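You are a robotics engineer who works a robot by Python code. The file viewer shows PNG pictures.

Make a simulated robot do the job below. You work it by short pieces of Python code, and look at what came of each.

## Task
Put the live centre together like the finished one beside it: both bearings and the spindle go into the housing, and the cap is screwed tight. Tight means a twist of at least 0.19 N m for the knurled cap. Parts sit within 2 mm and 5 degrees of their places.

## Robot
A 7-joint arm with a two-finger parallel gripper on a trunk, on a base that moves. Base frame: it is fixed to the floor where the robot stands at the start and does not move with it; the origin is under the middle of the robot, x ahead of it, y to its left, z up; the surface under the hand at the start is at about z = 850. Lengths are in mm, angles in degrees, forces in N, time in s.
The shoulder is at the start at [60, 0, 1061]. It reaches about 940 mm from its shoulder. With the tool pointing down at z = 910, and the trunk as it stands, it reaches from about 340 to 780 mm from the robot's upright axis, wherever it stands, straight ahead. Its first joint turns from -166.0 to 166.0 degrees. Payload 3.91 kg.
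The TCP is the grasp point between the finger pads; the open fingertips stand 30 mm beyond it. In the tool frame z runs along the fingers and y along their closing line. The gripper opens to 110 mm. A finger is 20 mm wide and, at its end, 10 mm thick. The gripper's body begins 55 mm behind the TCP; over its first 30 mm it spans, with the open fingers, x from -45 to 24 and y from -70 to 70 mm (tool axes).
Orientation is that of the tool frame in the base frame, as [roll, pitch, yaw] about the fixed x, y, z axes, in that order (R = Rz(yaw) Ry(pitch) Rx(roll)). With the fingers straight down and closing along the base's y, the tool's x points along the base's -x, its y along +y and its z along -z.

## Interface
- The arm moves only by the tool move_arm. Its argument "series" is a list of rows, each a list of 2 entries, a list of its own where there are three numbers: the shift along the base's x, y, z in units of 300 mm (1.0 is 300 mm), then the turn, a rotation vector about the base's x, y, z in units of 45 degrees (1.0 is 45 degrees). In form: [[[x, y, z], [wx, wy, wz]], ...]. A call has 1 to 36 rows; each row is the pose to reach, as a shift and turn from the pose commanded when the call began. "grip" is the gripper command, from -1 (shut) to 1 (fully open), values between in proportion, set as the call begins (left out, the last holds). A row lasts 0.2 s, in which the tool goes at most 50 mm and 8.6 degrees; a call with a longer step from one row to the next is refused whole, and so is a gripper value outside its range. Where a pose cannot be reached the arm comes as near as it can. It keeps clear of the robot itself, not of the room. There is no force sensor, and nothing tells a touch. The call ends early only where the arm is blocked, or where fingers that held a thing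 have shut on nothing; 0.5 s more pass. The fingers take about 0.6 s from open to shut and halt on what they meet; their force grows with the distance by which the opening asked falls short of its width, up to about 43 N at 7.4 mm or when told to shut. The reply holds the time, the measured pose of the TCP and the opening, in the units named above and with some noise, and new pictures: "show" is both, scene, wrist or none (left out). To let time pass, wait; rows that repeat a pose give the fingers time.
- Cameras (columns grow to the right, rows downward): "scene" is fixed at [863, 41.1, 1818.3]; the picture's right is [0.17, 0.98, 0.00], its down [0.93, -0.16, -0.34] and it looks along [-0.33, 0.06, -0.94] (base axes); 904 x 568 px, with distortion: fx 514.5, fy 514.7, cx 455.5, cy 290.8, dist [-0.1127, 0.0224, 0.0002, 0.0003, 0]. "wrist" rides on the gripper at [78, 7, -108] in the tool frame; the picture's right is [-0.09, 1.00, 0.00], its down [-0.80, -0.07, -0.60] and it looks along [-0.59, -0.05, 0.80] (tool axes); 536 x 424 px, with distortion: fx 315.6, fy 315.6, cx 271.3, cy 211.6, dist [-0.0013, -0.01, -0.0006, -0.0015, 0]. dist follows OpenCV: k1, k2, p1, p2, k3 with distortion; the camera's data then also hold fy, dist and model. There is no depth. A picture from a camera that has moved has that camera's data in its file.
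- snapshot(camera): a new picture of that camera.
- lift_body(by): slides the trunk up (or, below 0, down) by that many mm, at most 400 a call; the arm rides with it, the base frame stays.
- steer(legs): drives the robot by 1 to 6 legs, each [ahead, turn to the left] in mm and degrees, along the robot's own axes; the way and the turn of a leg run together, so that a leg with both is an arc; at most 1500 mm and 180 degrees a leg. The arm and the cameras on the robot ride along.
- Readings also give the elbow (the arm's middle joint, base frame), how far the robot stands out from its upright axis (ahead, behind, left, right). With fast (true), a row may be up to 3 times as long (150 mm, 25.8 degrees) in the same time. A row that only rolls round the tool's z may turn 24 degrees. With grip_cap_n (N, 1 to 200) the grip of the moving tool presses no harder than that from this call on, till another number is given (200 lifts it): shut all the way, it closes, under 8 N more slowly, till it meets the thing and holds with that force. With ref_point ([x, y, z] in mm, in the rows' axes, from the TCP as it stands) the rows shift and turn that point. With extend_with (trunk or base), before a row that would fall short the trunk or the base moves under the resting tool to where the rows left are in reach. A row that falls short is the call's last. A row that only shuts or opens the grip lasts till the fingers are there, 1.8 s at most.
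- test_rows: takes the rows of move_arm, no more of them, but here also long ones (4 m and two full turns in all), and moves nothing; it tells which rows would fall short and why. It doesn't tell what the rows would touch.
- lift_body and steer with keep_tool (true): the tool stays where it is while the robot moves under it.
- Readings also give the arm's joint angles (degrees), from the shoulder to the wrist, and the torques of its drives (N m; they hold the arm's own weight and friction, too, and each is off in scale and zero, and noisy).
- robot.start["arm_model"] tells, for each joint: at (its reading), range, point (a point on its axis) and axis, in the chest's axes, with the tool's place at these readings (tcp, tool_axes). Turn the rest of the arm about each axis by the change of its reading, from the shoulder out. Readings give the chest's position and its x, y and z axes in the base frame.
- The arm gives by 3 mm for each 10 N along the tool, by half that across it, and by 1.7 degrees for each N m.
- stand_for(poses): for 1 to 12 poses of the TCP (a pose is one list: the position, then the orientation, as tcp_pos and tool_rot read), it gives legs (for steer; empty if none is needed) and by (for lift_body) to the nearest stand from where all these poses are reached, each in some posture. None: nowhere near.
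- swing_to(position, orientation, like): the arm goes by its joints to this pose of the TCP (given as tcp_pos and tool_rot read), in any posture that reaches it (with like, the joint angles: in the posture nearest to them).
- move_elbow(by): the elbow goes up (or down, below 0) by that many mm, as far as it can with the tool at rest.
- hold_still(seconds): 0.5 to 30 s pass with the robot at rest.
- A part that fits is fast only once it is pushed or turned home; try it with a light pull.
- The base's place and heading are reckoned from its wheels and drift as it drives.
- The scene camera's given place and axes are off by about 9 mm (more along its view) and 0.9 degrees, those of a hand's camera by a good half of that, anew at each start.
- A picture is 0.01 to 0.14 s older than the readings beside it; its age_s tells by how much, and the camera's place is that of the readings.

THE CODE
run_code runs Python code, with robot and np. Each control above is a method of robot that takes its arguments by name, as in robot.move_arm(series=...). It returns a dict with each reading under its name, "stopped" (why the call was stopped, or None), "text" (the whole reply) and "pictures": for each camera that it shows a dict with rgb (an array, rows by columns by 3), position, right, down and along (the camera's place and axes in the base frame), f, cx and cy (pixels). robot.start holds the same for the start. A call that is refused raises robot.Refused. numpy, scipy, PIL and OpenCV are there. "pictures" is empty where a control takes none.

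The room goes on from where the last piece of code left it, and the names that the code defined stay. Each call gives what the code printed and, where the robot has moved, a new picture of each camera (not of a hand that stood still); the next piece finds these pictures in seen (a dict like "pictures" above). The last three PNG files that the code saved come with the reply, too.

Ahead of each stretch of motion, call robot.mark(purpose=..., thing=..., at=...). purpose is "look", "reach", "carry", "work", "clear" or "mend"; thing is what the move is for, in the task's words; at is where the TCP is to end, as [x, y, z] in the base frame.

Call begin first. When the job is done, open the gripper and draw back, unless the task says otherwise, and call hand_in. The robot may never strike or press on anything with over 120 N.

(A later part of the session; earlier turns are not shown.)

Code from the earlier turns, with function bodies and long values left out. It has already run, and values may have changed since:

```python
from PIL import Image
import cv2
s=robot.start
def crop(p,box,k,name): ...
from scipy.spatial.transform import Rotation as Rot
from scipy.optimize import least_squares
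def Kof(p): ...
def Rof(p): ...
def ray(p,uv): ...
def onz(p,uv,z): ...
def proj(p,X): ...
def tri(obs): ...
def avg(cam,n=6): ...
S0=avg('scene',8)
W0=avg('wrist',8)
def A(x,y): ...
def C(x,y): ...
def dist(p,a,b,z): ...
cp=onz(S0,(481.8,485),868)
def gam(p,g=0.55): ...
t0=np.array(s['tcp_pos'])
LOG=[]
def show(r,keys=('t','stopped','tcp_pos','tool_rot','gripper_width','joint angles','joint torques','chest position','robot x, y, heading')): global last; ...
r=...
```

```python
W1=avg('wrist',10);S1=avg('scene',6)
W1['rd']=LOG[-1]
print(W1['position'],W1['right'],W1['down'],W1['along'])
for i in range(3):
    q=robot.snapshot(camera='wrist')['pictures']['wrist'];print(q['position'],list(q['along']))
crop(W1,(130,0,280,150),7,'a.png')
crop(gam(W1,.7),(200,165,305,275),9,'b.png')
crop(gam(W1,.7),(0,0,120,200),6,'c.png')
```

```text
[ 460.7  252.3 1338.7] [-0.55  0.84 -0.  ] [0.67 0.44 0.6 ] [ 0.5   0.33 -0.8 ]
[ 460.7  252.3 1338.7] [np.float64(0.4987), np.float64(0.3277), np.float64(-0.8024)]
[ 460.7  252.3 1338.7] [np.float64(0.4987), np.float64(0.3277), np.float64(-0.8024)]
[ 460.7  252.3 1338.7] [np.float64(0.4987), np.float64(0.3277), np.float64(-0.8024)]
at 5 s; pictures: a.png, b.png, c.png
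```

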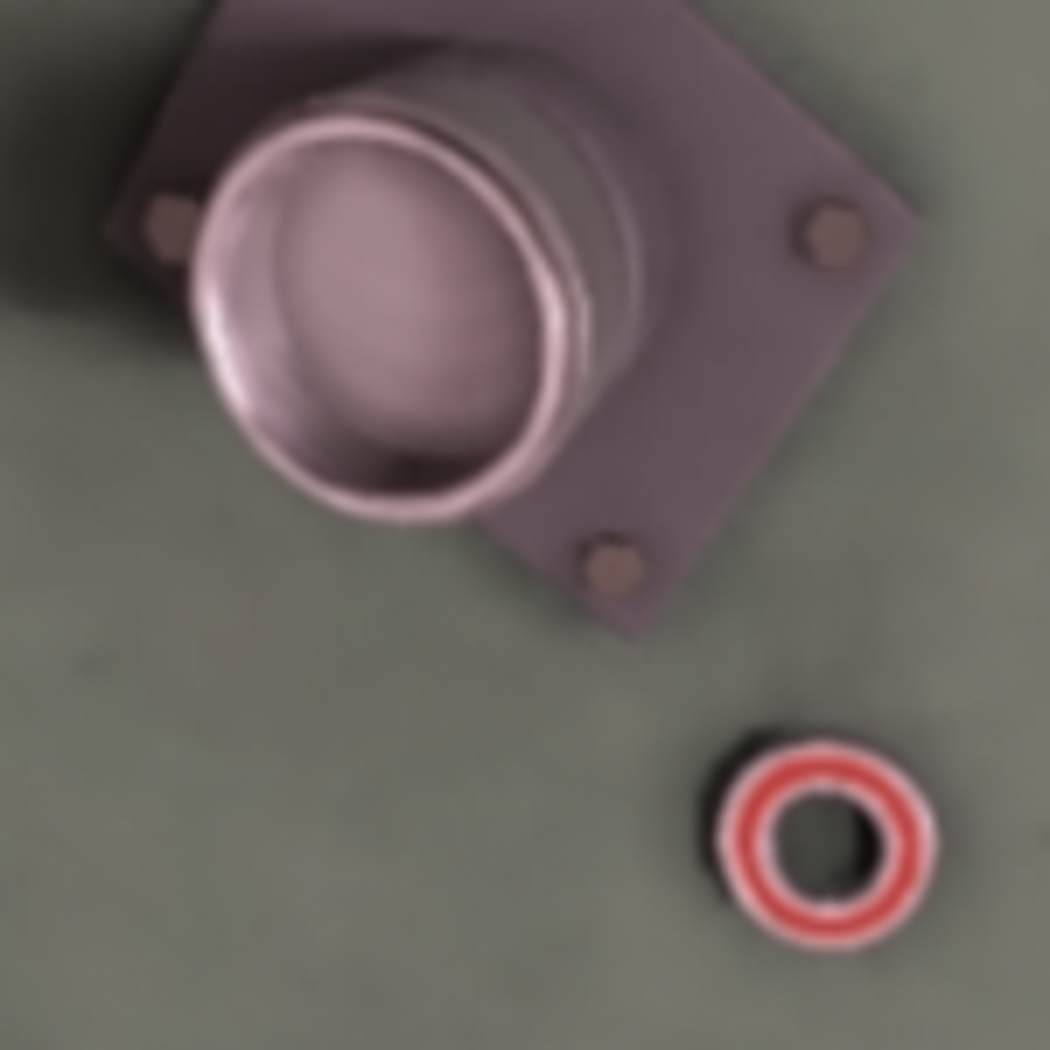

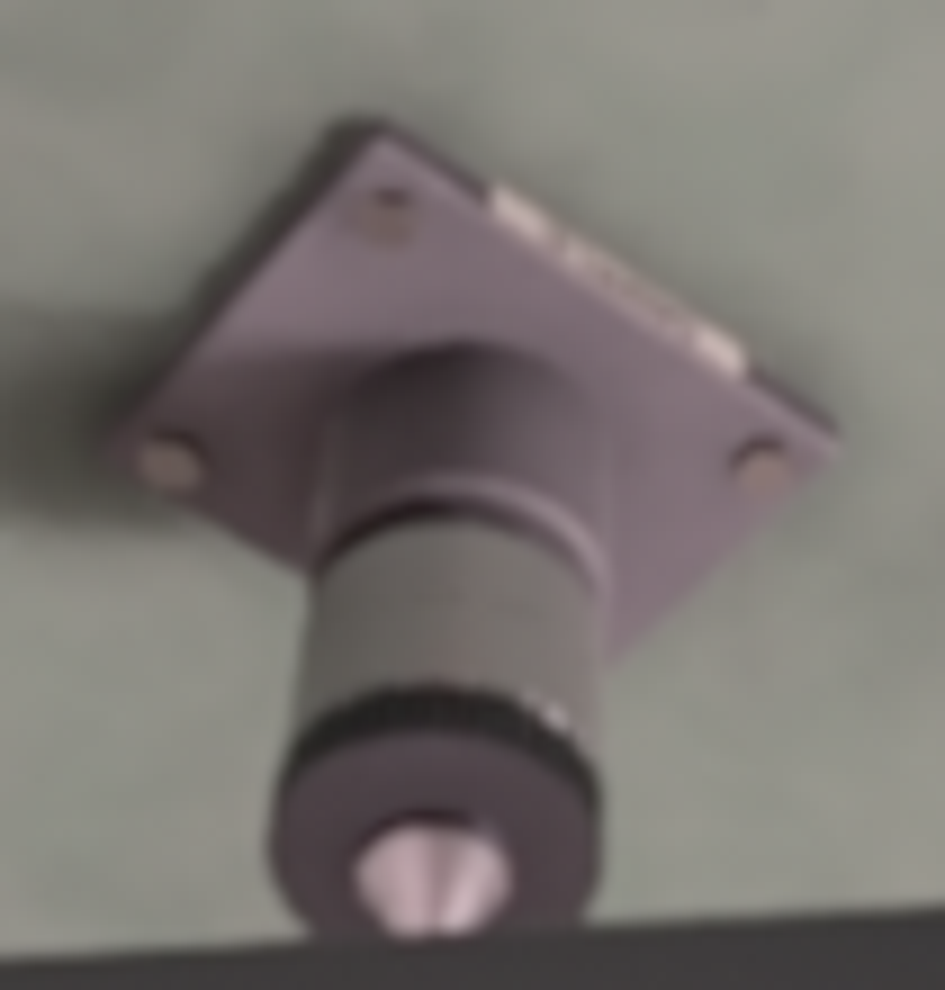

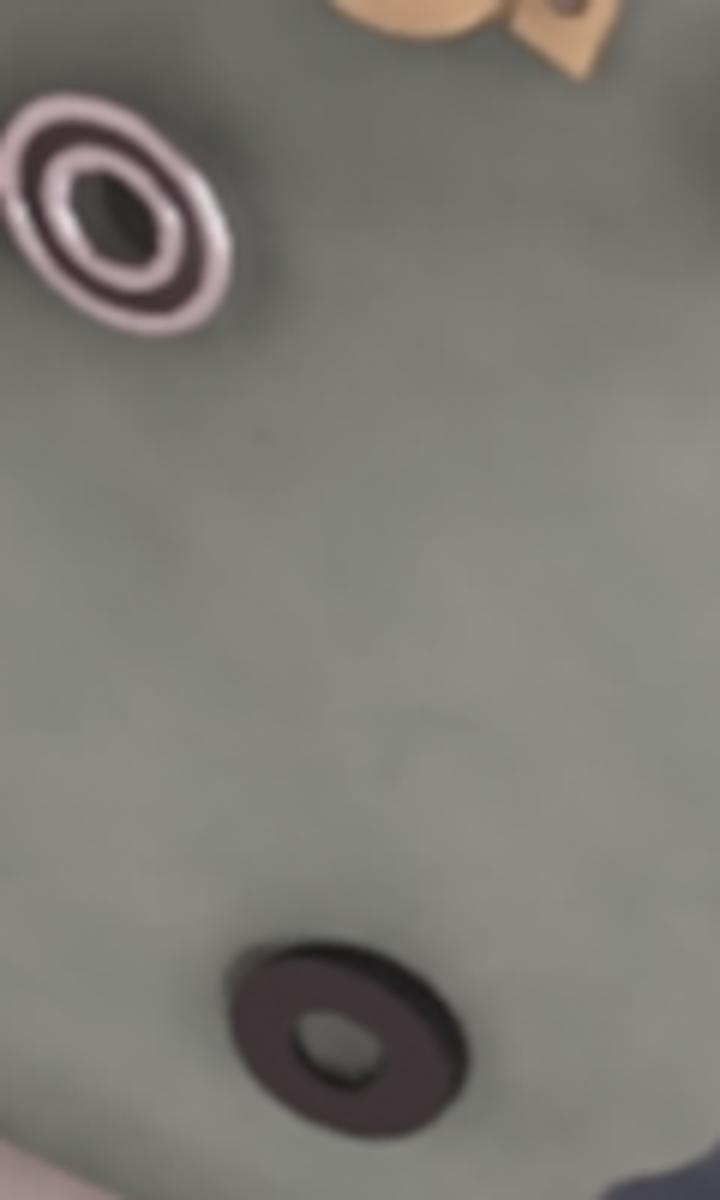

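```python
from scipy.ndimage import map_coordinates, gaussian_filter1d
def Rt(e): return Rot.from_euler('xyz',e,degrees=True).as_matrix()
for p,rd in((W0,s),(W1,LOG[-1])):
    R=Rt(rd['tool_rot']); print(R.T@(p['position']-np.array(rd['tcp_pos'])), (R.T@Rof(p)).T.round(4).tolist())
# nominal wrist camera in the tool frame
Rm=Rot.from_matrix([Rt(rd['tool_rot']).T@Rof(p) for p,rd in((W0,s),(W1,LOG[-1]))]).mean().as_matrix()
tm=np.array([78.,6.8,-108.])
def camd(p,R,t):
    q=dict(p);q['position']=np.array(t);q['right'],q['down'],q['along']=R.T;return q
WT=camd(W0,Rm,tm)
print(proj(WT,[[10,-55,30],[-10,-55,30],[10,55,30],[-10,55,30]]))
def cc(x0,y0,k): return lambda x,y:(x0+(x+.5)/k-.5,y0+(y+.5)/k-.5)
L=cc(60,130,6);Rr=cc(370,120,6)
print(L(586,188),L(652,392),Rr(163,146),Rr(124,360))
print(proj(WT,[[10,-55,-20],[-10,-55,-5],[10,55,-20],[-10,55,-5]]))
crop(gam(W1,.6),(90,150,190,250),10,'a.png')
crop(gam(W1,.6),(380,130,480,230),10,'b.png')
```

```text
[  77.9     5.66 -107.96] [[-0.087, 0.9962, 0.0001], [-0.7997, -0.0697, -0.5963], [-0.5941, -0.052, 0.8027]]
[  76.94    6.25 -108.33] [[-0.0867, 0.9962, 0.0003], [-0.8005, -0.0695, -0.5953], [-0.5931, -0.0519, 0.8035]]
[[157.43 163.46]
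 [168.88 197.3 ]
 [385.59 145.49]
 [380.58 181.79]]
(157.25, 160.91666666666666) (168.25, 194.91666666666669) (396.75, 143.91666666666666) (390.25, 179.58333333333334)
[[117.41 228.89]
 [148.03 242.05]
 [427.67 207.54]
 [403.65 225.08]]
at 5 s; pictures: a.png, b.png
```

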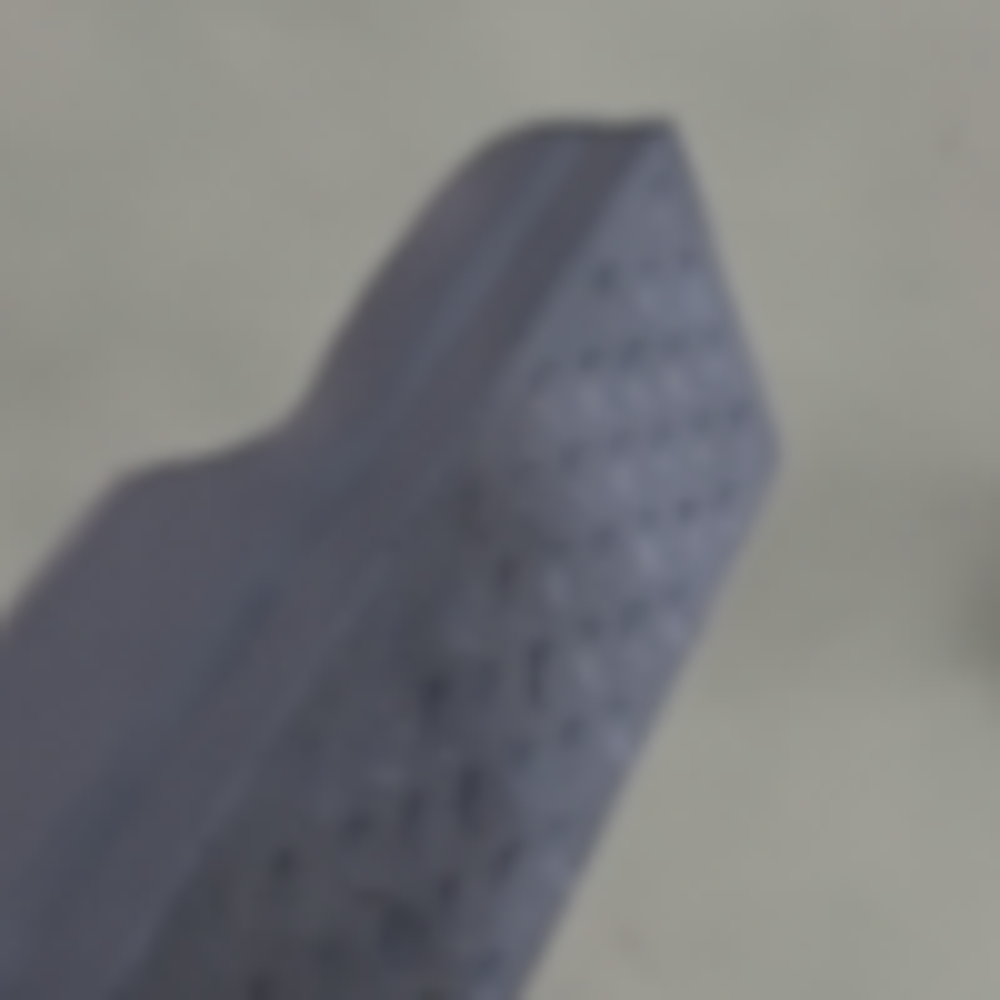

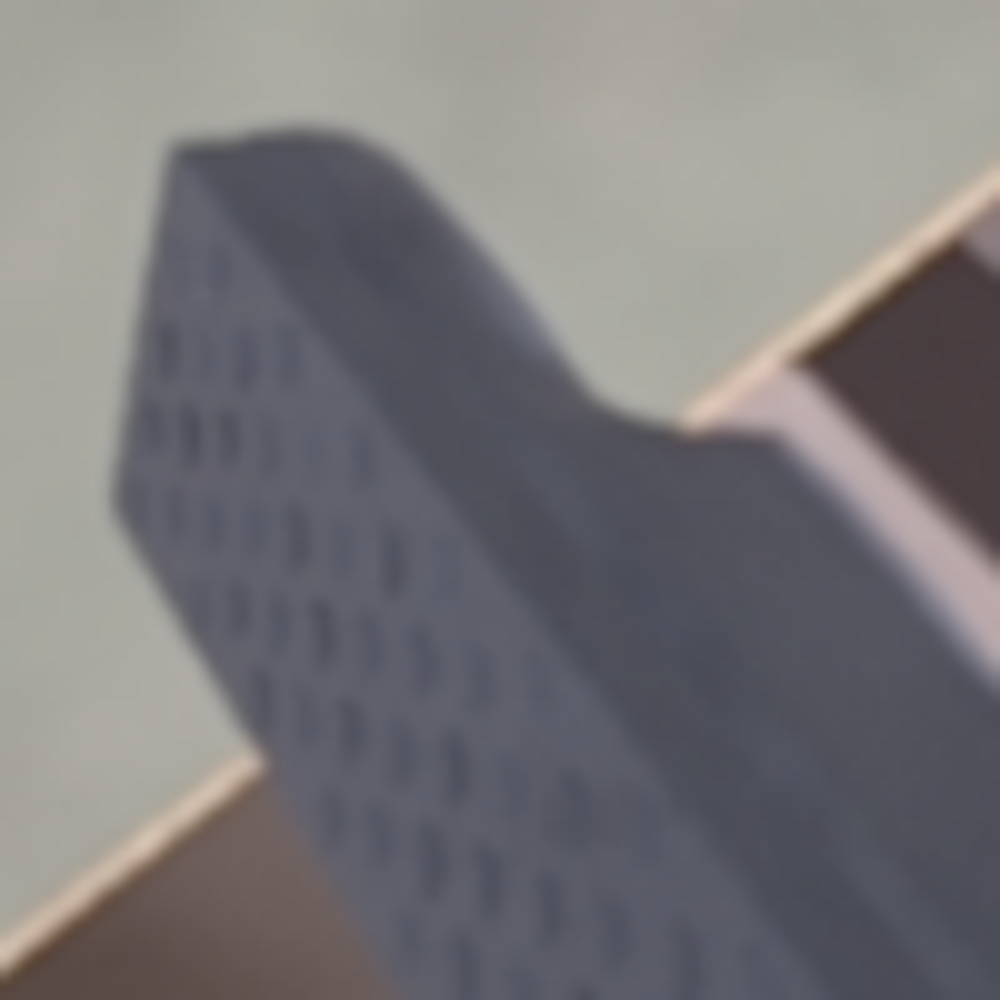

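```python
def chan(p,ch):
    im=p['rgbf'] if 'rgbf' in p else p['rgb'].astype(float)
    if ch=='y': return im.mean(2)
    if ch=='g': return im[...,1]
    if ch=='rg': return im[...,0]-im[...,1]
    if ch=='rb': return im[...,0]-im[...,2]
    if ch=='r': return im[...,0]
def ring(p,c,r,w,kind,ch='y',angs=None,sm=0.6):
    """kind: max/min ridge, up/down edge (going outward). returns image pts"""
    I=chan(p,ch); out=[]
    if angs is None: angs=np.arange(0,360,7.5)
    rs=np.linspace(r-w,r+w,81)
    for a in np.radians(angs):
        X=np.c_[c[0]+rs*np.cos(a),c[1]+rs*np.sin(a),np.full(len(rs),c[2])]
        uv=proj(p,X)
        if uv.min()<0 or uv[:,0].max()>I.shape[1]-1 or uv[:,1].max()>I.shape[0]-1: continue
        st=np.linalg.norm(uv[-1]-uv[0])/80
        v=gaussian_filter1d(map_coordinates(I,[uv[:,1],uv[:,0]],order=1),sm/st,mode='nearest')
        f={'max':v,'min':-v,'up':np.gradient(v),'down':-np.gradient(v),'abs':np.abs(np.gradient(v))}[kind]
        i=int(np.argmax(f))
        if 3<i<77: out.append(uv[i])
    return np.array(out)
def fitc(p,uv,z,r=None):
    P=onz(p,uv,z)[:,:2];c0=P.mean(0);r0=np.linalg.norm(P-c0,axis=1).mean()
    M=np.c_[2*P,np.ones(len(P))];sol=np.linalg.lstsq(M,(P**2).sum(1),rcond=None)[0];c0=sol[:2];r0=np.sqrt(sol[2]+c0@c0)
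    f=least_squares(lambda x:np.linalg.norm(P-x[:2],axis=1)-(x[2] if r is None else r),[*c0,r0],loss='soft_l1',f_scale=.2)
    return np.array([*f.x[:2],z]),(f.x[2] if r is None else r),np.median(np.abs(f.fun))
def track(p,uv0,z,r,w,kind,ch='y',angs=None,c=None,it=3):
    if c is None: c=onz(p,uv0,z)
    for i in range(it):
        uv=ring(p,c,r,w,kind,ch,angs); c,r,e=fitc(p,uv,z)
    return uv,c,r,e
def over(p,pts,box,k,name,g=1):
    im=Image.fromarray(gam(p,g) if 'rgbf' in p else p['rgb']).crop(box);im=np.array(im.resize((im.width*k,im.height*k),Image.BICUBIC))
    cols=[(0,255,0),(255,255,0),(0,255,255),(255,0,255),(255,80,0),(0,100,255)]
    for j,uv in enumerate(pts):
        for u,v in np.array(uv).reshape(-1,2):
            cv2.circle(im,(int(round((u-box[0]+.5)*k-.5)),int(round((v-box[1]+.5)*k-.5))),1 if k<5 else 2,cols[j%6],-1)
    Image.fromarray(im).save(name)
V={'S':S0,'W0':W0,'W1':W1}
OC={};OP={}
a1=cc(130,0,7);b1=cc(200,165,9);c1=cc(0,0,6);B=cc(580,335,8)
def addc(v,n,uv0,z,r,w,kind,ch='y',angs=None,p=None,c=None):
    uv,c,r,e=track(p or V[v],uv0,z,r,w,kind,ch,angs,c);OC[v,n]=uv;print(v,n,c,round(r,2),round(e,2),len(uv))
addc('S','blk',A(184,815),864,17,4,'min');addc('W0','blk',C(157,603),864,17,4,'min');addc('W1','blk',c1(112,216),864,17,4,'min')
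addc('S','red',A(1115,438),862,18,4,'min','g');addc('W1','red',a1(827,845),862,18,4,'min','g')
addc('S','rim',A(772,172),975,26,3.5,'max');addc('W0','rim',C(1000,400),975,26,3.5,'max');addc('W1','rim',a1(380,320),975,26,3.5,'max')
addc('S','cap',(481.8,485),862,30,4,'down','rg');addc('W1','cap',c1(343,1047),862,30,4,'down','rg')
OP['S','b1']=A(580,188);OP['S','b2']=A(872,166);OP['S','b3']=A(898,386);OP['S','b4']=A(599,410)
OP['W0','b1']=C(695,114);OP['W0','b2']=C(1008,121)
OP['W1','b2']=a1(833,236);OP['W1','b3']=a1(613,568);OP['W1','b4']=a1(177,229)
OP['S','f1']=B(270,297);OP['S','f4']=B(324,627);OP['W1','f1']=b1(386,218);OP['W1','f4']=b1(170,466)
OP['S','sL']=A(125,505);OP['S','sR']=A(360,487);OP['W0','sL']=C(153,362);OP['W0','sR']=C(371,366)
OP['S','tip']=A(243,452);OP['W0','tip']=C(300,457)
fl=cc(90,150,10);fr=cc(380,130,10)
FING=[([1,-55,30],fl(674,116)),([-1,-55,30],fl(783,456)),([1,55,30],fr(172,142)),([-1,55,30],fr(110,503))]
def toolpose(p):
    R=Rof(p)@Rm.T; return R,np.array(p['position'])-R@tm
INIT={'blk':[696,-5,864,17],'red':[628,309,862,18],'rim':[560,198,975,26],'cap':[891,83,862,30]}
def BA(verbose=True,sp=0.3,sr=0.05):
    global CAL,FE,COV
    cn=sorted({n for v,n in OC});pn=sorted({n for v,n in OP if sum(1 for a,b in OP if b==n)>1});wv=[v for v in V if v[0]=='W']
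    x0=[0]*12+[0,0,0]+[10.]+[0]*(6*len(wv));ix={}
    for n in cn: ix[n]=len(x0);x0+=list(INIT[n])
    for n in pn: ix[n]=len(x0);x0+=list(tri([(V[v],OP[v,m]) for v,m in OP if m==n])[0])
    nrm={k:ray(camd(V[k[0]],np.eye(3),np.zeros(3)),uv) for k,uv in list(OC.items())}
    tp={v:toolpose(V[v]) for v in wv}
    rv=lambda w:Rot.from_rotvec(np.radians(w)).as_matrix()
    def cams(x):
        Rc=Rm@rv(x[3:6]);tc=tm+Rm@x[0:3]
        Rs=Rof(S0);cs={'S':(Rs@rv(x[9:12]),S0['position']+Rs@x[6:9]),'T':(Rc,tc)}
        for i,v in enumerate(wv):
            R,t=tp[v];d=x[16+6*i:22+6*i];R=rv(d[3:])@R;t=t+d[:3]
            if v=='W0': Z=rv([0,0,x[14]]);R=Z@R;t=Z@t+[x[12],x[13],0]
            cs[v]=(R@Rc,t+R@tc)
        return cs
    def res(x):
        cs=cams(x);o=[x[0:3]/[3,3,6],x[3:6]/.4,x[6:9]/[6,6,12],x[9:12]/.7,x[12:15]/[4,4,.7],[(x[15]-10)/.3],x[16:16+6*len(wv)]/np.tile([sp]*3+[sr]*3,len(wv))]
        for (v,n),d in nrm.items():
            R,t=cs[v];f=x[ix[n]:ix[n]+4];D=d@R.T;l=(f[2]-t[2])/D[:,2];P=t[:2]+D[:,:2]*l[:,None]
            o.append((np.linalg.norm(P-f[:2],axis=1)-f[3])/l*V[v]['f']/(.6 if n!='cap' else 1.5))
        for (v,n),uv in OP.items():
            if n in pn: o.append((proj(camd(V[v],*cs[v]),x[ix[n]:ix[n]+3])[0]-uv)/.4)
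        for X,uv in FING: o.append((proj(camd(W0,*cs['T']),[X[0]*x[15],X[1],X[2]])[0]-uv)/.6)
        return np.concatenate(o)
    f=least_squares(res,np.array(x0,float),loss='soft_l1',f_scale=1.5,x_scale='jac');x=f.x
    sd=np.sqrt(np.diag(np.linalg.pinv(f.jac.T@f.jac)))
    cs=cams(x);CAL={v:camd(V.get(v,W0),*cs[v]) for v in cs};FE={n:x[ix[n]:ix[n]+(4 if n in cn else 3)] for n in ix}
    for n in cn: INIT[n]=list(FE[n])
    if verbose:
        print('cost',round(f.cost,1),len(f.fun));print('wrist',x[:6],sd[:6],'pos',cs['T'][1]);print('scene',x[6:12],sd[6:12]);print('drift',x[12:16],sd[12:16])
        for i,v in enumerate(wv): print(v,x[16+6*i:22+6*i])
        for n in ix: print(n,FE[n],sd[ix[n]:ix[n]+len(FE[n])])
        print('fing',f.fun[-2*len(FING):]*.6)
BA()
```

```text
S blk [695.81  -5.46 864.  ] 16.93 0.1 48
W0 blk [703.31   0.82 864.  ] 16.99 0.11 48
W1 blk [697.3    4.71 864.  ] 16.88 0.09 48
S red [628.24 309.78 862.  ] 18.17 0.21 48
W1 red [630.38 320.11 862.  ] 18.2 0.1 48
S rim [558.66 198.9  975.  ] 25.4 0.28 38
W0 rim [564.4  206.52 975.  ] 25.8 0.17 47
W1 rim [558.45 208.85 975.  ] 25.37 0.24 48
S cap [891.14  83.08 862.  ] 29.84 0.19 48
W1 cap [895.41  91.98 862.  ] 29.65 0.31 48
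cost 29.9 543
wrist [-1.87  0.38  7.54  0.13 -0.09 -0.32] [0.59 0.58 0.41 0.21 0.19 0.13] pos [  73.38    4.52 -102.18]
scene [ 7.8  -0.32 -3.22 -0.57  0.05 -0.24] [3.48 4.66 6.79 0.33 0.19 0.19]
drift [-2.5   0.51  0.23  9.54] [2.14 3.34 0.19 0.16]
W0 [-0.01  0.   -0.05 -0.02 -0.    0.  ]
W1 [ 0.01 -0.02  0.05  0.01  0.01 -0.  ]
blk [706.04   1.41 854.15  17.09] [3.29 2.8  5.13 0.21]
cap [903.35  91.48 854.86  30.05] [5.33 2.27 5.17 0.46]
red [636.71 319.88 852.31  18.33] [2.71 1.15 5.23 0.23]
rim [565.13 207.91 964.9   25.73] [1.65 0.73 3.81 0.28]
b1 [522.85 162.08 854.81] [1.82 1.33 5.33]
b2 [532.21 259.38 856.51] [1.89 0.86 5.21]
b3 [608.73 252.25 857.02] [2.45 0.89 5.41]
b4 [599.99 154.79 856.42] [2.34 1.32 5.37]
f1 [747.16 375.99 856.91] [3.83 1.89 5.29]
f4 [824.94 368.74 857.93] [4.6  1.93 5.2 ]
sL [602.36  -2.67 847.01] [2.43 2.77 5.47]
sR [609.58  73.43 847.49] [2.47 2.05 5.36]
tip [607.67  37.07 904.56] [2.32 2.45 4.74]
fing [-0.15  0.02  0.29  0.11 -0.18 -0.3   0.08  0.22]
at 5 s; pictures: none, as the robot has not moved
```

```python
def Ryaw(y): return Rt([180,0,y])
R_,t_=toolpose(W1); CMD={'p':t_.copy(),'R':R_.copy()}
print(CMD['p'],Rot.from_matrix(R_).as_euler('xyz',degrees=True))
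def gw(w): return float(np.clip(2*w/110-1,-1,1))
def path(pts,rad=35):
    pts=[np.array(p,float) for p in pts];o=[pts[0]]
    for i in range(1,len(pts)-1):
        a,b,c=pts[i-1:i+2];la,lc=np.linalg.norm(a-b),np.linalg.norm(c-b)
        p0=b+(a-b)/la*min(rad,la*(.5 if i>1 else .7));p2=b+(c-b)/lc*min(rad,lc*(.5 if i<len(pts)-2 else .7))
        o+=[(1-u)**2*p0+2*u*(1-u)*b+u*u*p2 for u in np.linspace(0,1,12)]
    o.append(pts[-1]);o=np.array(o);d=np.r_[0,np.cumsum(np.linalg.norm(np.diff(o,axis=0),axis=1))]
    return o,d
def plan(pts,R=None,step=40,n=None,rad=35,rot=(0,1)):
    o,d=path([CMD['p']]+list(pts),rad);R=CMD['R'] if R is None else R
    w=np.degrees(Rot.from_matrix(R@CMD['R'].T).as_rotvec())
    n=n or max(2,int(np.ceil(1.5*d[-1]/step)))
    while True:
        u=np.arange(1,n+1)/n;sx=u*u*(3-2*u)
        P=np.array([np.interp(sx*d[-1],d,o[:,k]) for k in range(3)]).T
        f=np.clip((sx-rot[0])/(rot[1]-rot[0]),0,1)
        if np.diff(np.r_[0,f]).max()*np.linalg.norm(w)<8.3 or n>=36: break
        n+=1
    return [[list(map(float,(p-CMD['p'])/300)),list(map(float,w*k/45))] for p,k in zip(P,f)],P[-1],R
def go(pts,R=None,step=40,n=None,rad=35,rot=(0,1),**kw):
    rows,p,R=plan(pts,R,step,n,rad,rot)
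    r=robot.move_arm(series=rows,**kw);CMD['p']=p.copy();CMD['R']=R.copy();show(r)
    if r['stopped']: print(r['text'])
    return r
def look(name=None,n=8):
    p=avg('wrist',n);p['rd']=LOG[-1];p['cmd']=dict(CMD);R,t=toolpose(p)
    print('tool',t,Rot.from_matrix(R).as_euler('xyz',degrees=True),'cmd',CMD['p'])
    if name: V[name]=p
    return p
def cal(p):
    R,t=toolpose(p);T=CAL['T'];return camd(p,R@Rof(T),t+R@T['position'])
def intool(p): return camd(p,Rof(CAL['T']),CAL['T']['position'])
print(robot.test_rows(series=plan([[612,153,1088],[706,1,935]],Ryaw(180))[0])['text'])
robot.mark(purpose="reach",thing="small-bore bearing",at=[706,1,880])
go([[612,153,1088]],Ryaw(199),grip=gw(72))
W2=look('W2');crop(W2,(0,0,536,290),3,'a.png')
```

```text
[ 526.22  295.39 1230.79] [-180.      0.06 -141.69]
every row is in reach
{'t': 7.7, 'stopped': None, 'tcp_pos': [613.3, 152.2, 1086.4], 'tool_rot': [179.8, -0.2, -161.0], 'gripper_width': 71.7, 'joint angles': [37.1, 15.3, -1.5, 120.5, 0.7, 44.5, -19.7], 'joint torques': [-0.44, -13.37, -0.19, -4.97, -0.07, -0.1, 0.0], 'chest position': [158.2, 114.4, 1159.2], 'robot x, y, heading': [161.3, 116.3, 38.5]}
tool [ 612.53  152.31 1087.37] [ 179.82   -0.3  -161.07] cmd [ 612.  153. 1088.]
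at 8 s; pictures: scene, wrist, a.png
```

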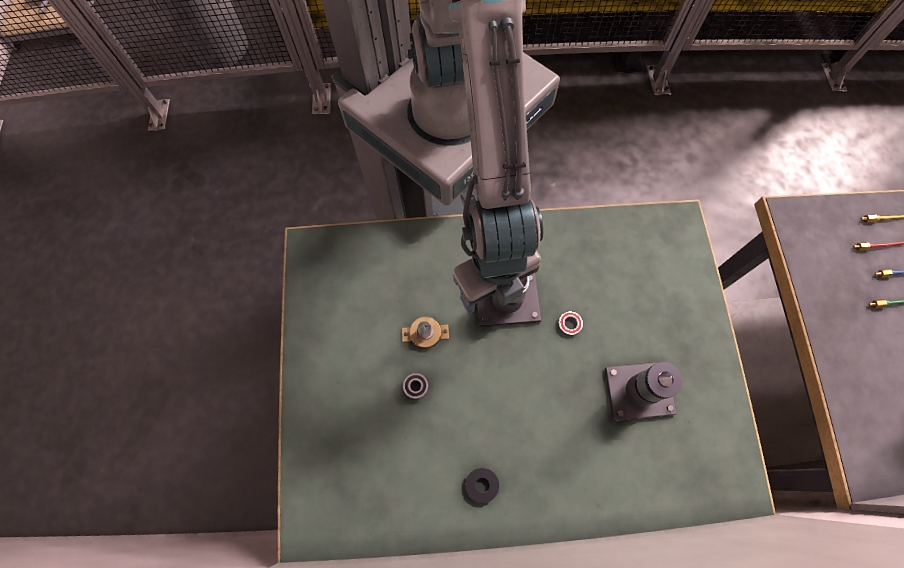

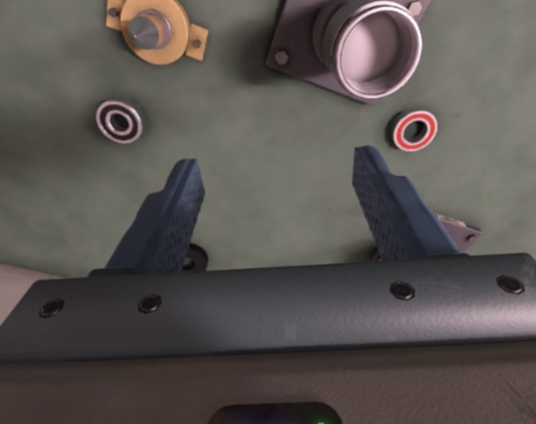

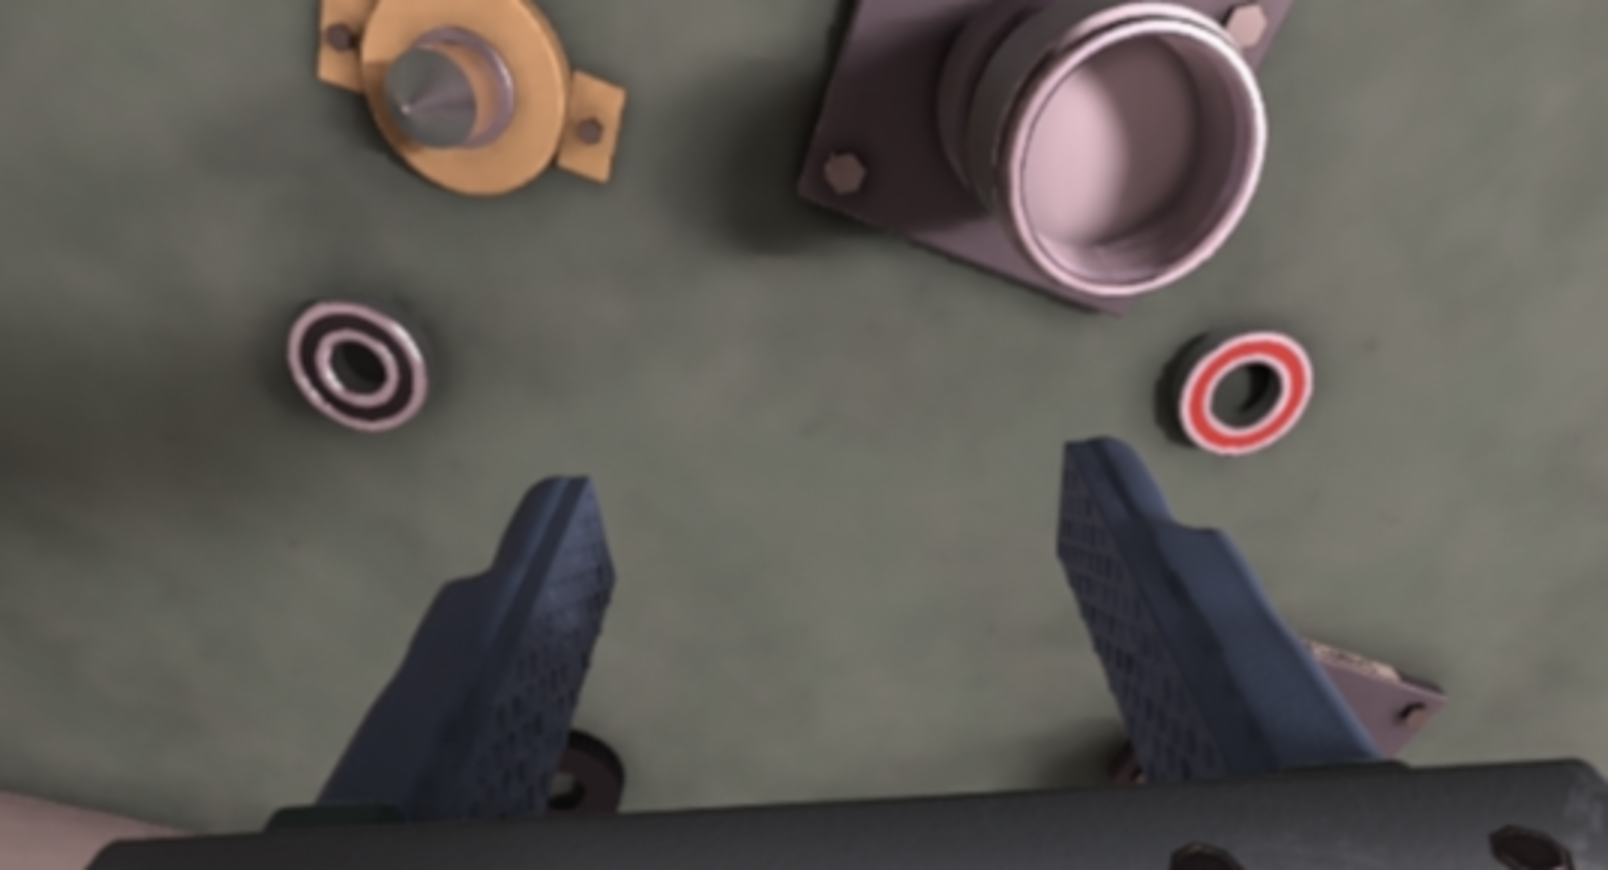

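```python
D=cc(0,0,3);P2=cal(W2)
addc('W2','blk',D(358,366),FE['blk'][2],17,4,'min',p=P2,);addc('W2','red',D(1246,393),FE['red'][2],18,4,'min','g',p=P2);addc('W2','rim',D(1137,157),FE['rim'][2],25.7,1.8,'max',p=P2)
OP['W2','b4']=D(844,174);OP['W2','b2']=D(1247,25);OP['W2','sL']=D(339,37);OP['W2','sR']=D(589,131);OP['W2','tip']=D(405,107)
FING+=[([1,-35.9,30],D(587,476)),([-1,-35.9,30],D(616,577)),([1,35.9,30],D(1066,441)),([-1,35.9,30],D(1057,548))]
BA()
over(W2,[OC['W2','rim']],(300,0,440,110),9,'a.png')
crop(W2,(100,0,215,75),11,'b.png')
over(W2,[OC['W2','blk'],OC['W2','red'],[u for X,u in FING[4:]]],(80,90,450,200),4,'c.png')
```

```text
W2 blk [704.34   0.85 854.15] 17.24 0.1 48
W2 red [634.35 321.1  852.31] 18.4 0.01 48
W2 rim [562.8  209.16 964.9 ] 26.03 0.04 48
cost 51.2 711
wrist [-2.1   1.05  8.14  0.39 -0.02 -0.19] [0.43 0.41 0.39 0.15 0.14 0.1 ] pos [  72.51    4.21 -102.09]
scene [ 9.91  0.98  6.53 -0.19 -0.02 -0.09] [3.05 4.02 2.7  0.25 0.19 0.15]
drift [-1.41  2.78  0.33  9.42] [1.36 1.95 0.17 0.12]
W0 [-0.01  0.01  0.08  0.   -0.02 -0.  ]
W1 [-0.14 -0.28  0.08 -0.04  0.05 -0.02]
W2 [ 0.15  0.23 -0.16  0.02 -0.03  0.  ]
blk [700.13   4.28 860.41  16.82] [1.08 0.75 1.61 0.1 ]
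cap [894.62  92.62 859.8   29.56] [1.71 1.08 1.9  0.32]
red [632.33 318.12 858.26  18.05] [1.06 0.72 1.26 0.09]
rim [562.41 207.97 969.54  25.43] [0.56 0.42 0.96 0.09]
b1 [519.93 162.7  861.64] [0.95 0.91 1.92]
b2 [528.99 258.9  863.71] [0.88 0.76 1.65]
b3 [604.7  251.53 863.34] [1.05 0.73 2.07]
b4 [596.07 155.68 863.44] [0.87 0.57 1.89]
f1 [741.32 373.23 862.11] [1.48 1.18 2.08]
f4 [817.94 365.93 862.68] [1.64 1.23 2.01]
sL [597.89  -0.08 854.9 ] [0.87 0.76 1.85]
sR [605.28  75.21 854.35] [0.89 0.61 1.79]
tip [601.22  38.13 911.01] [0.84 0.65 1.69]
fing [-0.5   0.31 -0.13  0.17  0.12 -0.55  0.51 -0.28  1.61  0.05  0.42  0.67 -1.1  -0.21 -0.79  0.06]
at 8 s; pictures: a.png, b.png, c.png
```

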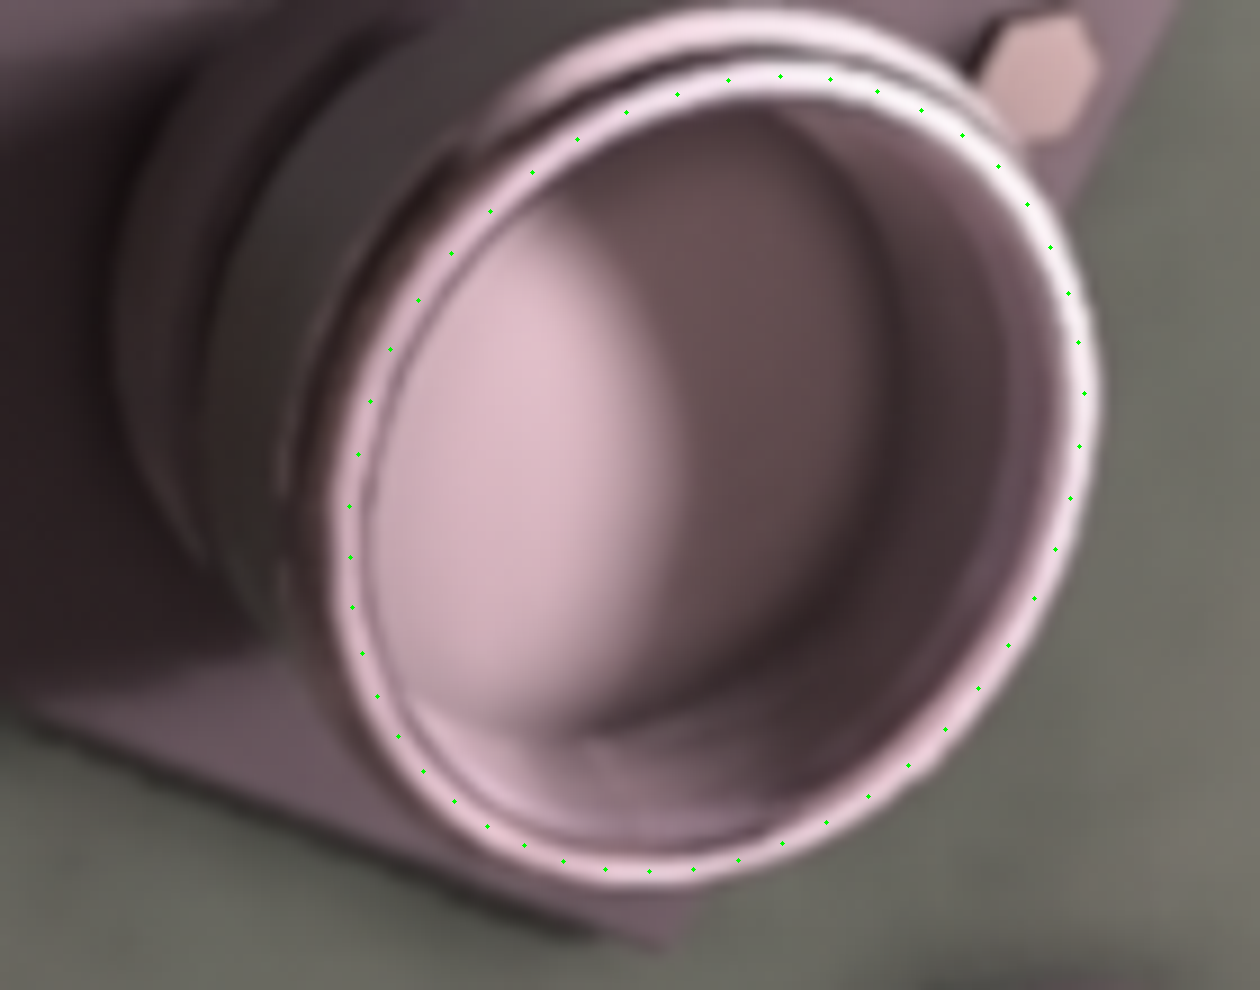

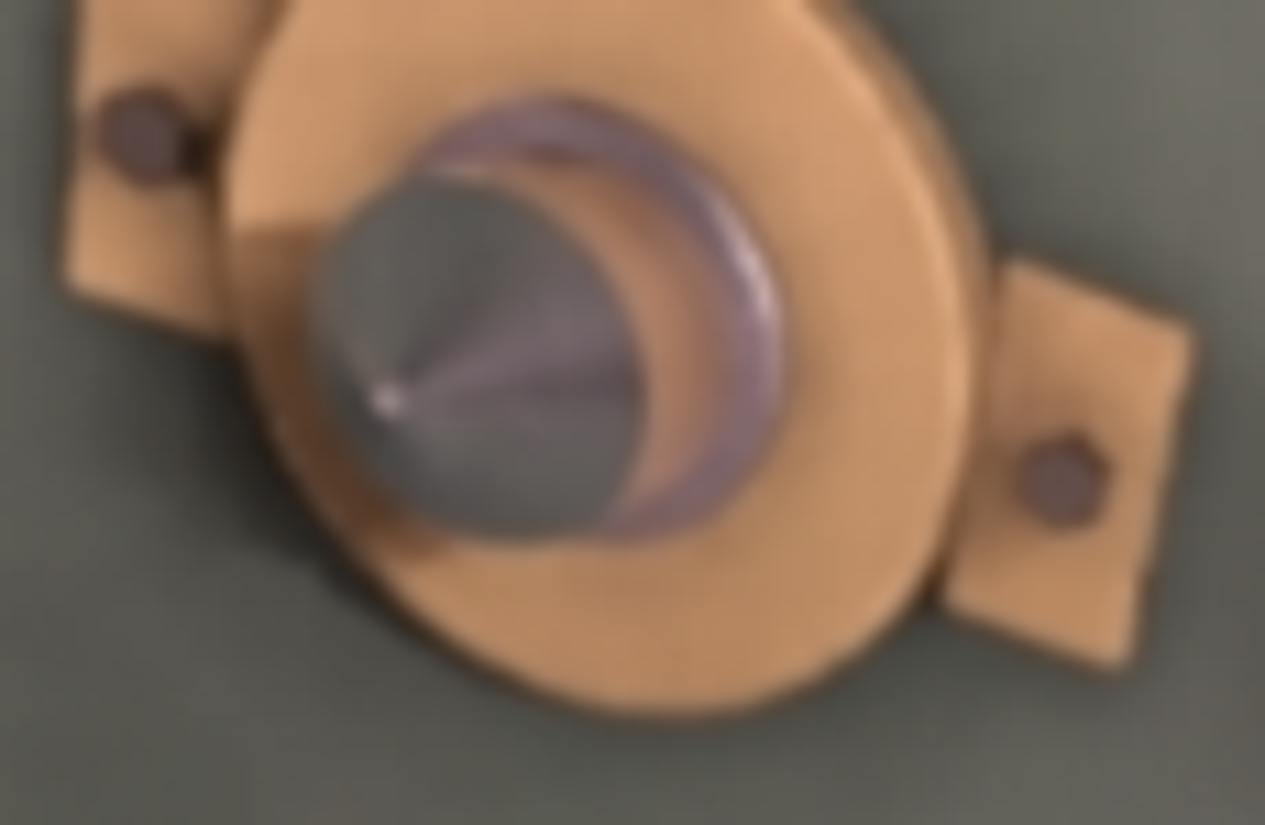

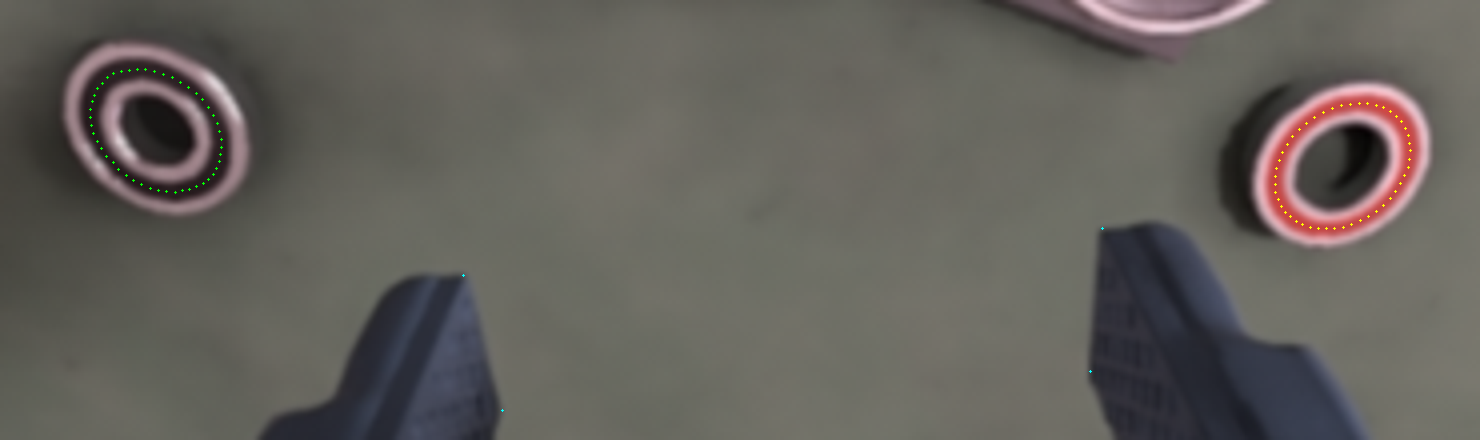

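```python
def BA(verbose=True,sp=0.3,sr=0.05):
    global CAL,FE,COV,FP
    cn=sorted({n for v,n in OC});pn=sorted({n for v,n in OP if sum(1 for a,b in OP if b==n)>1});wv=[v for v in V if v[0]=='W']
    N=18
    x0=[0]*12+[0,0,0]+[10.,0,0]+[0]*(6*len(wv));ix={}
    for n in cn: ix[n]=len(x0);x0+=list(INIT[n])
    for n in pn: ix[n]=len(x0);x0+=list(tri([(V[v],OP[v,m]) for v,m in OP if m==n])[0])
    nrm={k:ray(camd(V[k[0]],np.eye(3),np.zeros(3)),uv) for k,uv in list(OC.items())}
    tp={v:toolpose(V[v]) for v in wv}
    rv=lambda w:cv2.Rodrigues(np.radians(np.array(w,float)))[0]
    def pj(p,R,t,X): return cv2.projectPoints(((np.array(X,float)-t)@R).reshape(1,3),np.zeros(3),np.zeros(3),Kof(p),np.array(p['dist'],float))[0].ravel()
    def cams(x):
        Rc=Rm@rv(x[3:6]);tc=tm+Rm@x[0:3]
        Rs=Rof(S0);cs={'S':(Rs@rv(x[9:12]),S0['position']+Rs@x[6:9]),'T':(Rc,tc)}
        for i,v in enumerate(wv):
            R,t=tp[v];d=x[N+6*i:N+6+6*i];R=rv(d[3:])@R;t=t+d[:3]
            if v=='W0': Z=rv([0,0,x[14]]);R=Z@R;t=Z@t+[x[12],x[13],0]
            cs[v]=(R@Rc,t+R@tc)
        return cs
    def res(x):
        cs=cams(x);o=[x[0:3]/[3,3,6],x[3:6]/.4,x[6:9]/[6,6,12],x[9:12]/.7,x[12:15]/[4,4,.7],(x[15:18]-[10,0,0])/[.5,1.5,.5],x[N:N+6*len(wv)]/np.tile([sp]*3+[sr]*3,len(wv))]
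        for n in cn:
            if n[:3] in RP: o.append([(x[ix[n]+3]-RP[n[:3]])/.06])
        for (v,n),d in nrm.items():
            R,t=cs[v];f=x[ix[n]:ix[n]+4];D=d@R.T;l=(f[2]-t[2])/D[:,2];P=t[:2]+D[:,:2]*l[:,None]
            o.append((np.linalg.norm(P-f[:2],axis=1)-f[3])/l*V[v]['f']/(.6 if n!='cap' else 1.5))
        for (v,n),uv in OP.items():
            if n in pn: o.append((pj(V[v],*cs[v],x[ix[n]:ix[n]+3])-uv)/.4)
        for X,uv in FING: o.append((pj(W0,*cs['T'],[X[0]*x[15],X[1]+np.sign(X[1])*x[16],X[2]+x[17]])-uv)/.6)
        return np.concatenate(o)
    f=least_squares(res,np.array(x0,float),loss='soft_l1',f_scale=1.5,x_scale='jac');x=f.x
    sd=np.sqrt(np.diag(np.linalg.pinv(f.jac.T@f.jac)))
    cs=cams(x);CAL={v:camd(V.get(v,W0),*cs[v]) for v in cs};FE={n:x[ix[n]:ix[n]+(4 if n in cn else 3)] for n in ix};FP=x[15:18]
    for n in cn: INIT[n]=list(FE[n])
    if verbose:
        print('cost',round(f.cost,1),len(f.fun));print('wrist',x[:6],sd[:6],'pos',cs['T'][1]);print('scene',x[6:12],sd[6:12]);print('drift,finger',x[12:N],sd[12:N])
        for i,v in enumerate(wv): print(v,x[N+6*i:N+6+6*i])
        for n in ix:
            if n in cn or n[:3]=='tip': print(n,FE[n],sd[ix[n]:ix[n]+len(FE[n])])
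        print('fing',f.fun[-2*len(FING):]*.6)
RP={'blk':16.75,'red':18.0}
BA()
b=FE['blk']
if np.linalg.norm(b[:3]-[700,4,861])<6:
    go([[b[0]-8,b[1]+14,965],[b[0],b[1],b[2]+30+30]],Ryaw(180))
    W3=look('W3');crop(W3,(130,60,420,270),5,'a.png')
```

```text
cost 44.3 715
wrist [-2.34  1.92  2.8   0.44  0.04 -0.2 ] [0.43 0.55 1.61 0.14 0.14 0.1 ] pos [  75.      4.19 -106.9 ]
scene [ 8.84 -1.47  4.59 -0.08 -0.03 -0.14] [3.01 4.08 2.37 0.25 0.18 0.15]
drift,finger [-0.53  2.18  0.32  9.73  1.78  0.01] [1.19 1.89 0.16 0.15 0.5  0.5 ]
W0 [-0.    0.01  0.03 -0.   -0.01 -0.  ]
W1 [-0.15 -0.17  0.04 -0.02  0.05 -0.02]
W2 [ 0.15  0.13 -0.07  0.01 -0.03  0.  ]
blk [697.09   3.94 866.05  16.76] [1.18 0.66 1.99 0.05]
cap [890.94  92.17 865.29  29.47] [1.63 1.04 2.26 0.31]
red [629.24 316.81 864.21  18.  ] [1.25 0.69 1.96 0.05]
rim [559.74 206.9  975.24  25.35] [0.89 0.47 1.8  0.08]
tip [598.51  37.61 916.57] [1.07 0.62 2.16]
fing [-0.12  0.31  0.15  0.09 -0.36 -0.44  0.06 -0.29  0.6   0.16 -0.58  0.68 -0.06 -0.22  0.17 -0.06]
{'t': 10.0, 'stopped': None, 'tcp_pos': [696.9, 2.9, 923.7], 'tool_rot': [180.0, 0.1, -180.0], 'gripper_width': 71.7, 'joint angles': [50.9, 44.8, -5.8, 102.9, 7.5, 32.7, -23.0], 'joint torques': [-0.22, -20.23, -1.18, -4.28, 0.04, 0.02, 0.03], 'chest position': [158.3, 114.2, 1159.2], 'robot x, y, heading': [161.3, 116.3, 38.5]}
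tool [697.32   3.29 924.64] [179.99  -0.04 179.97] cmd [697.09   3.94 926.05]
at 10 s; pictures: scene, wrist, a.png
```

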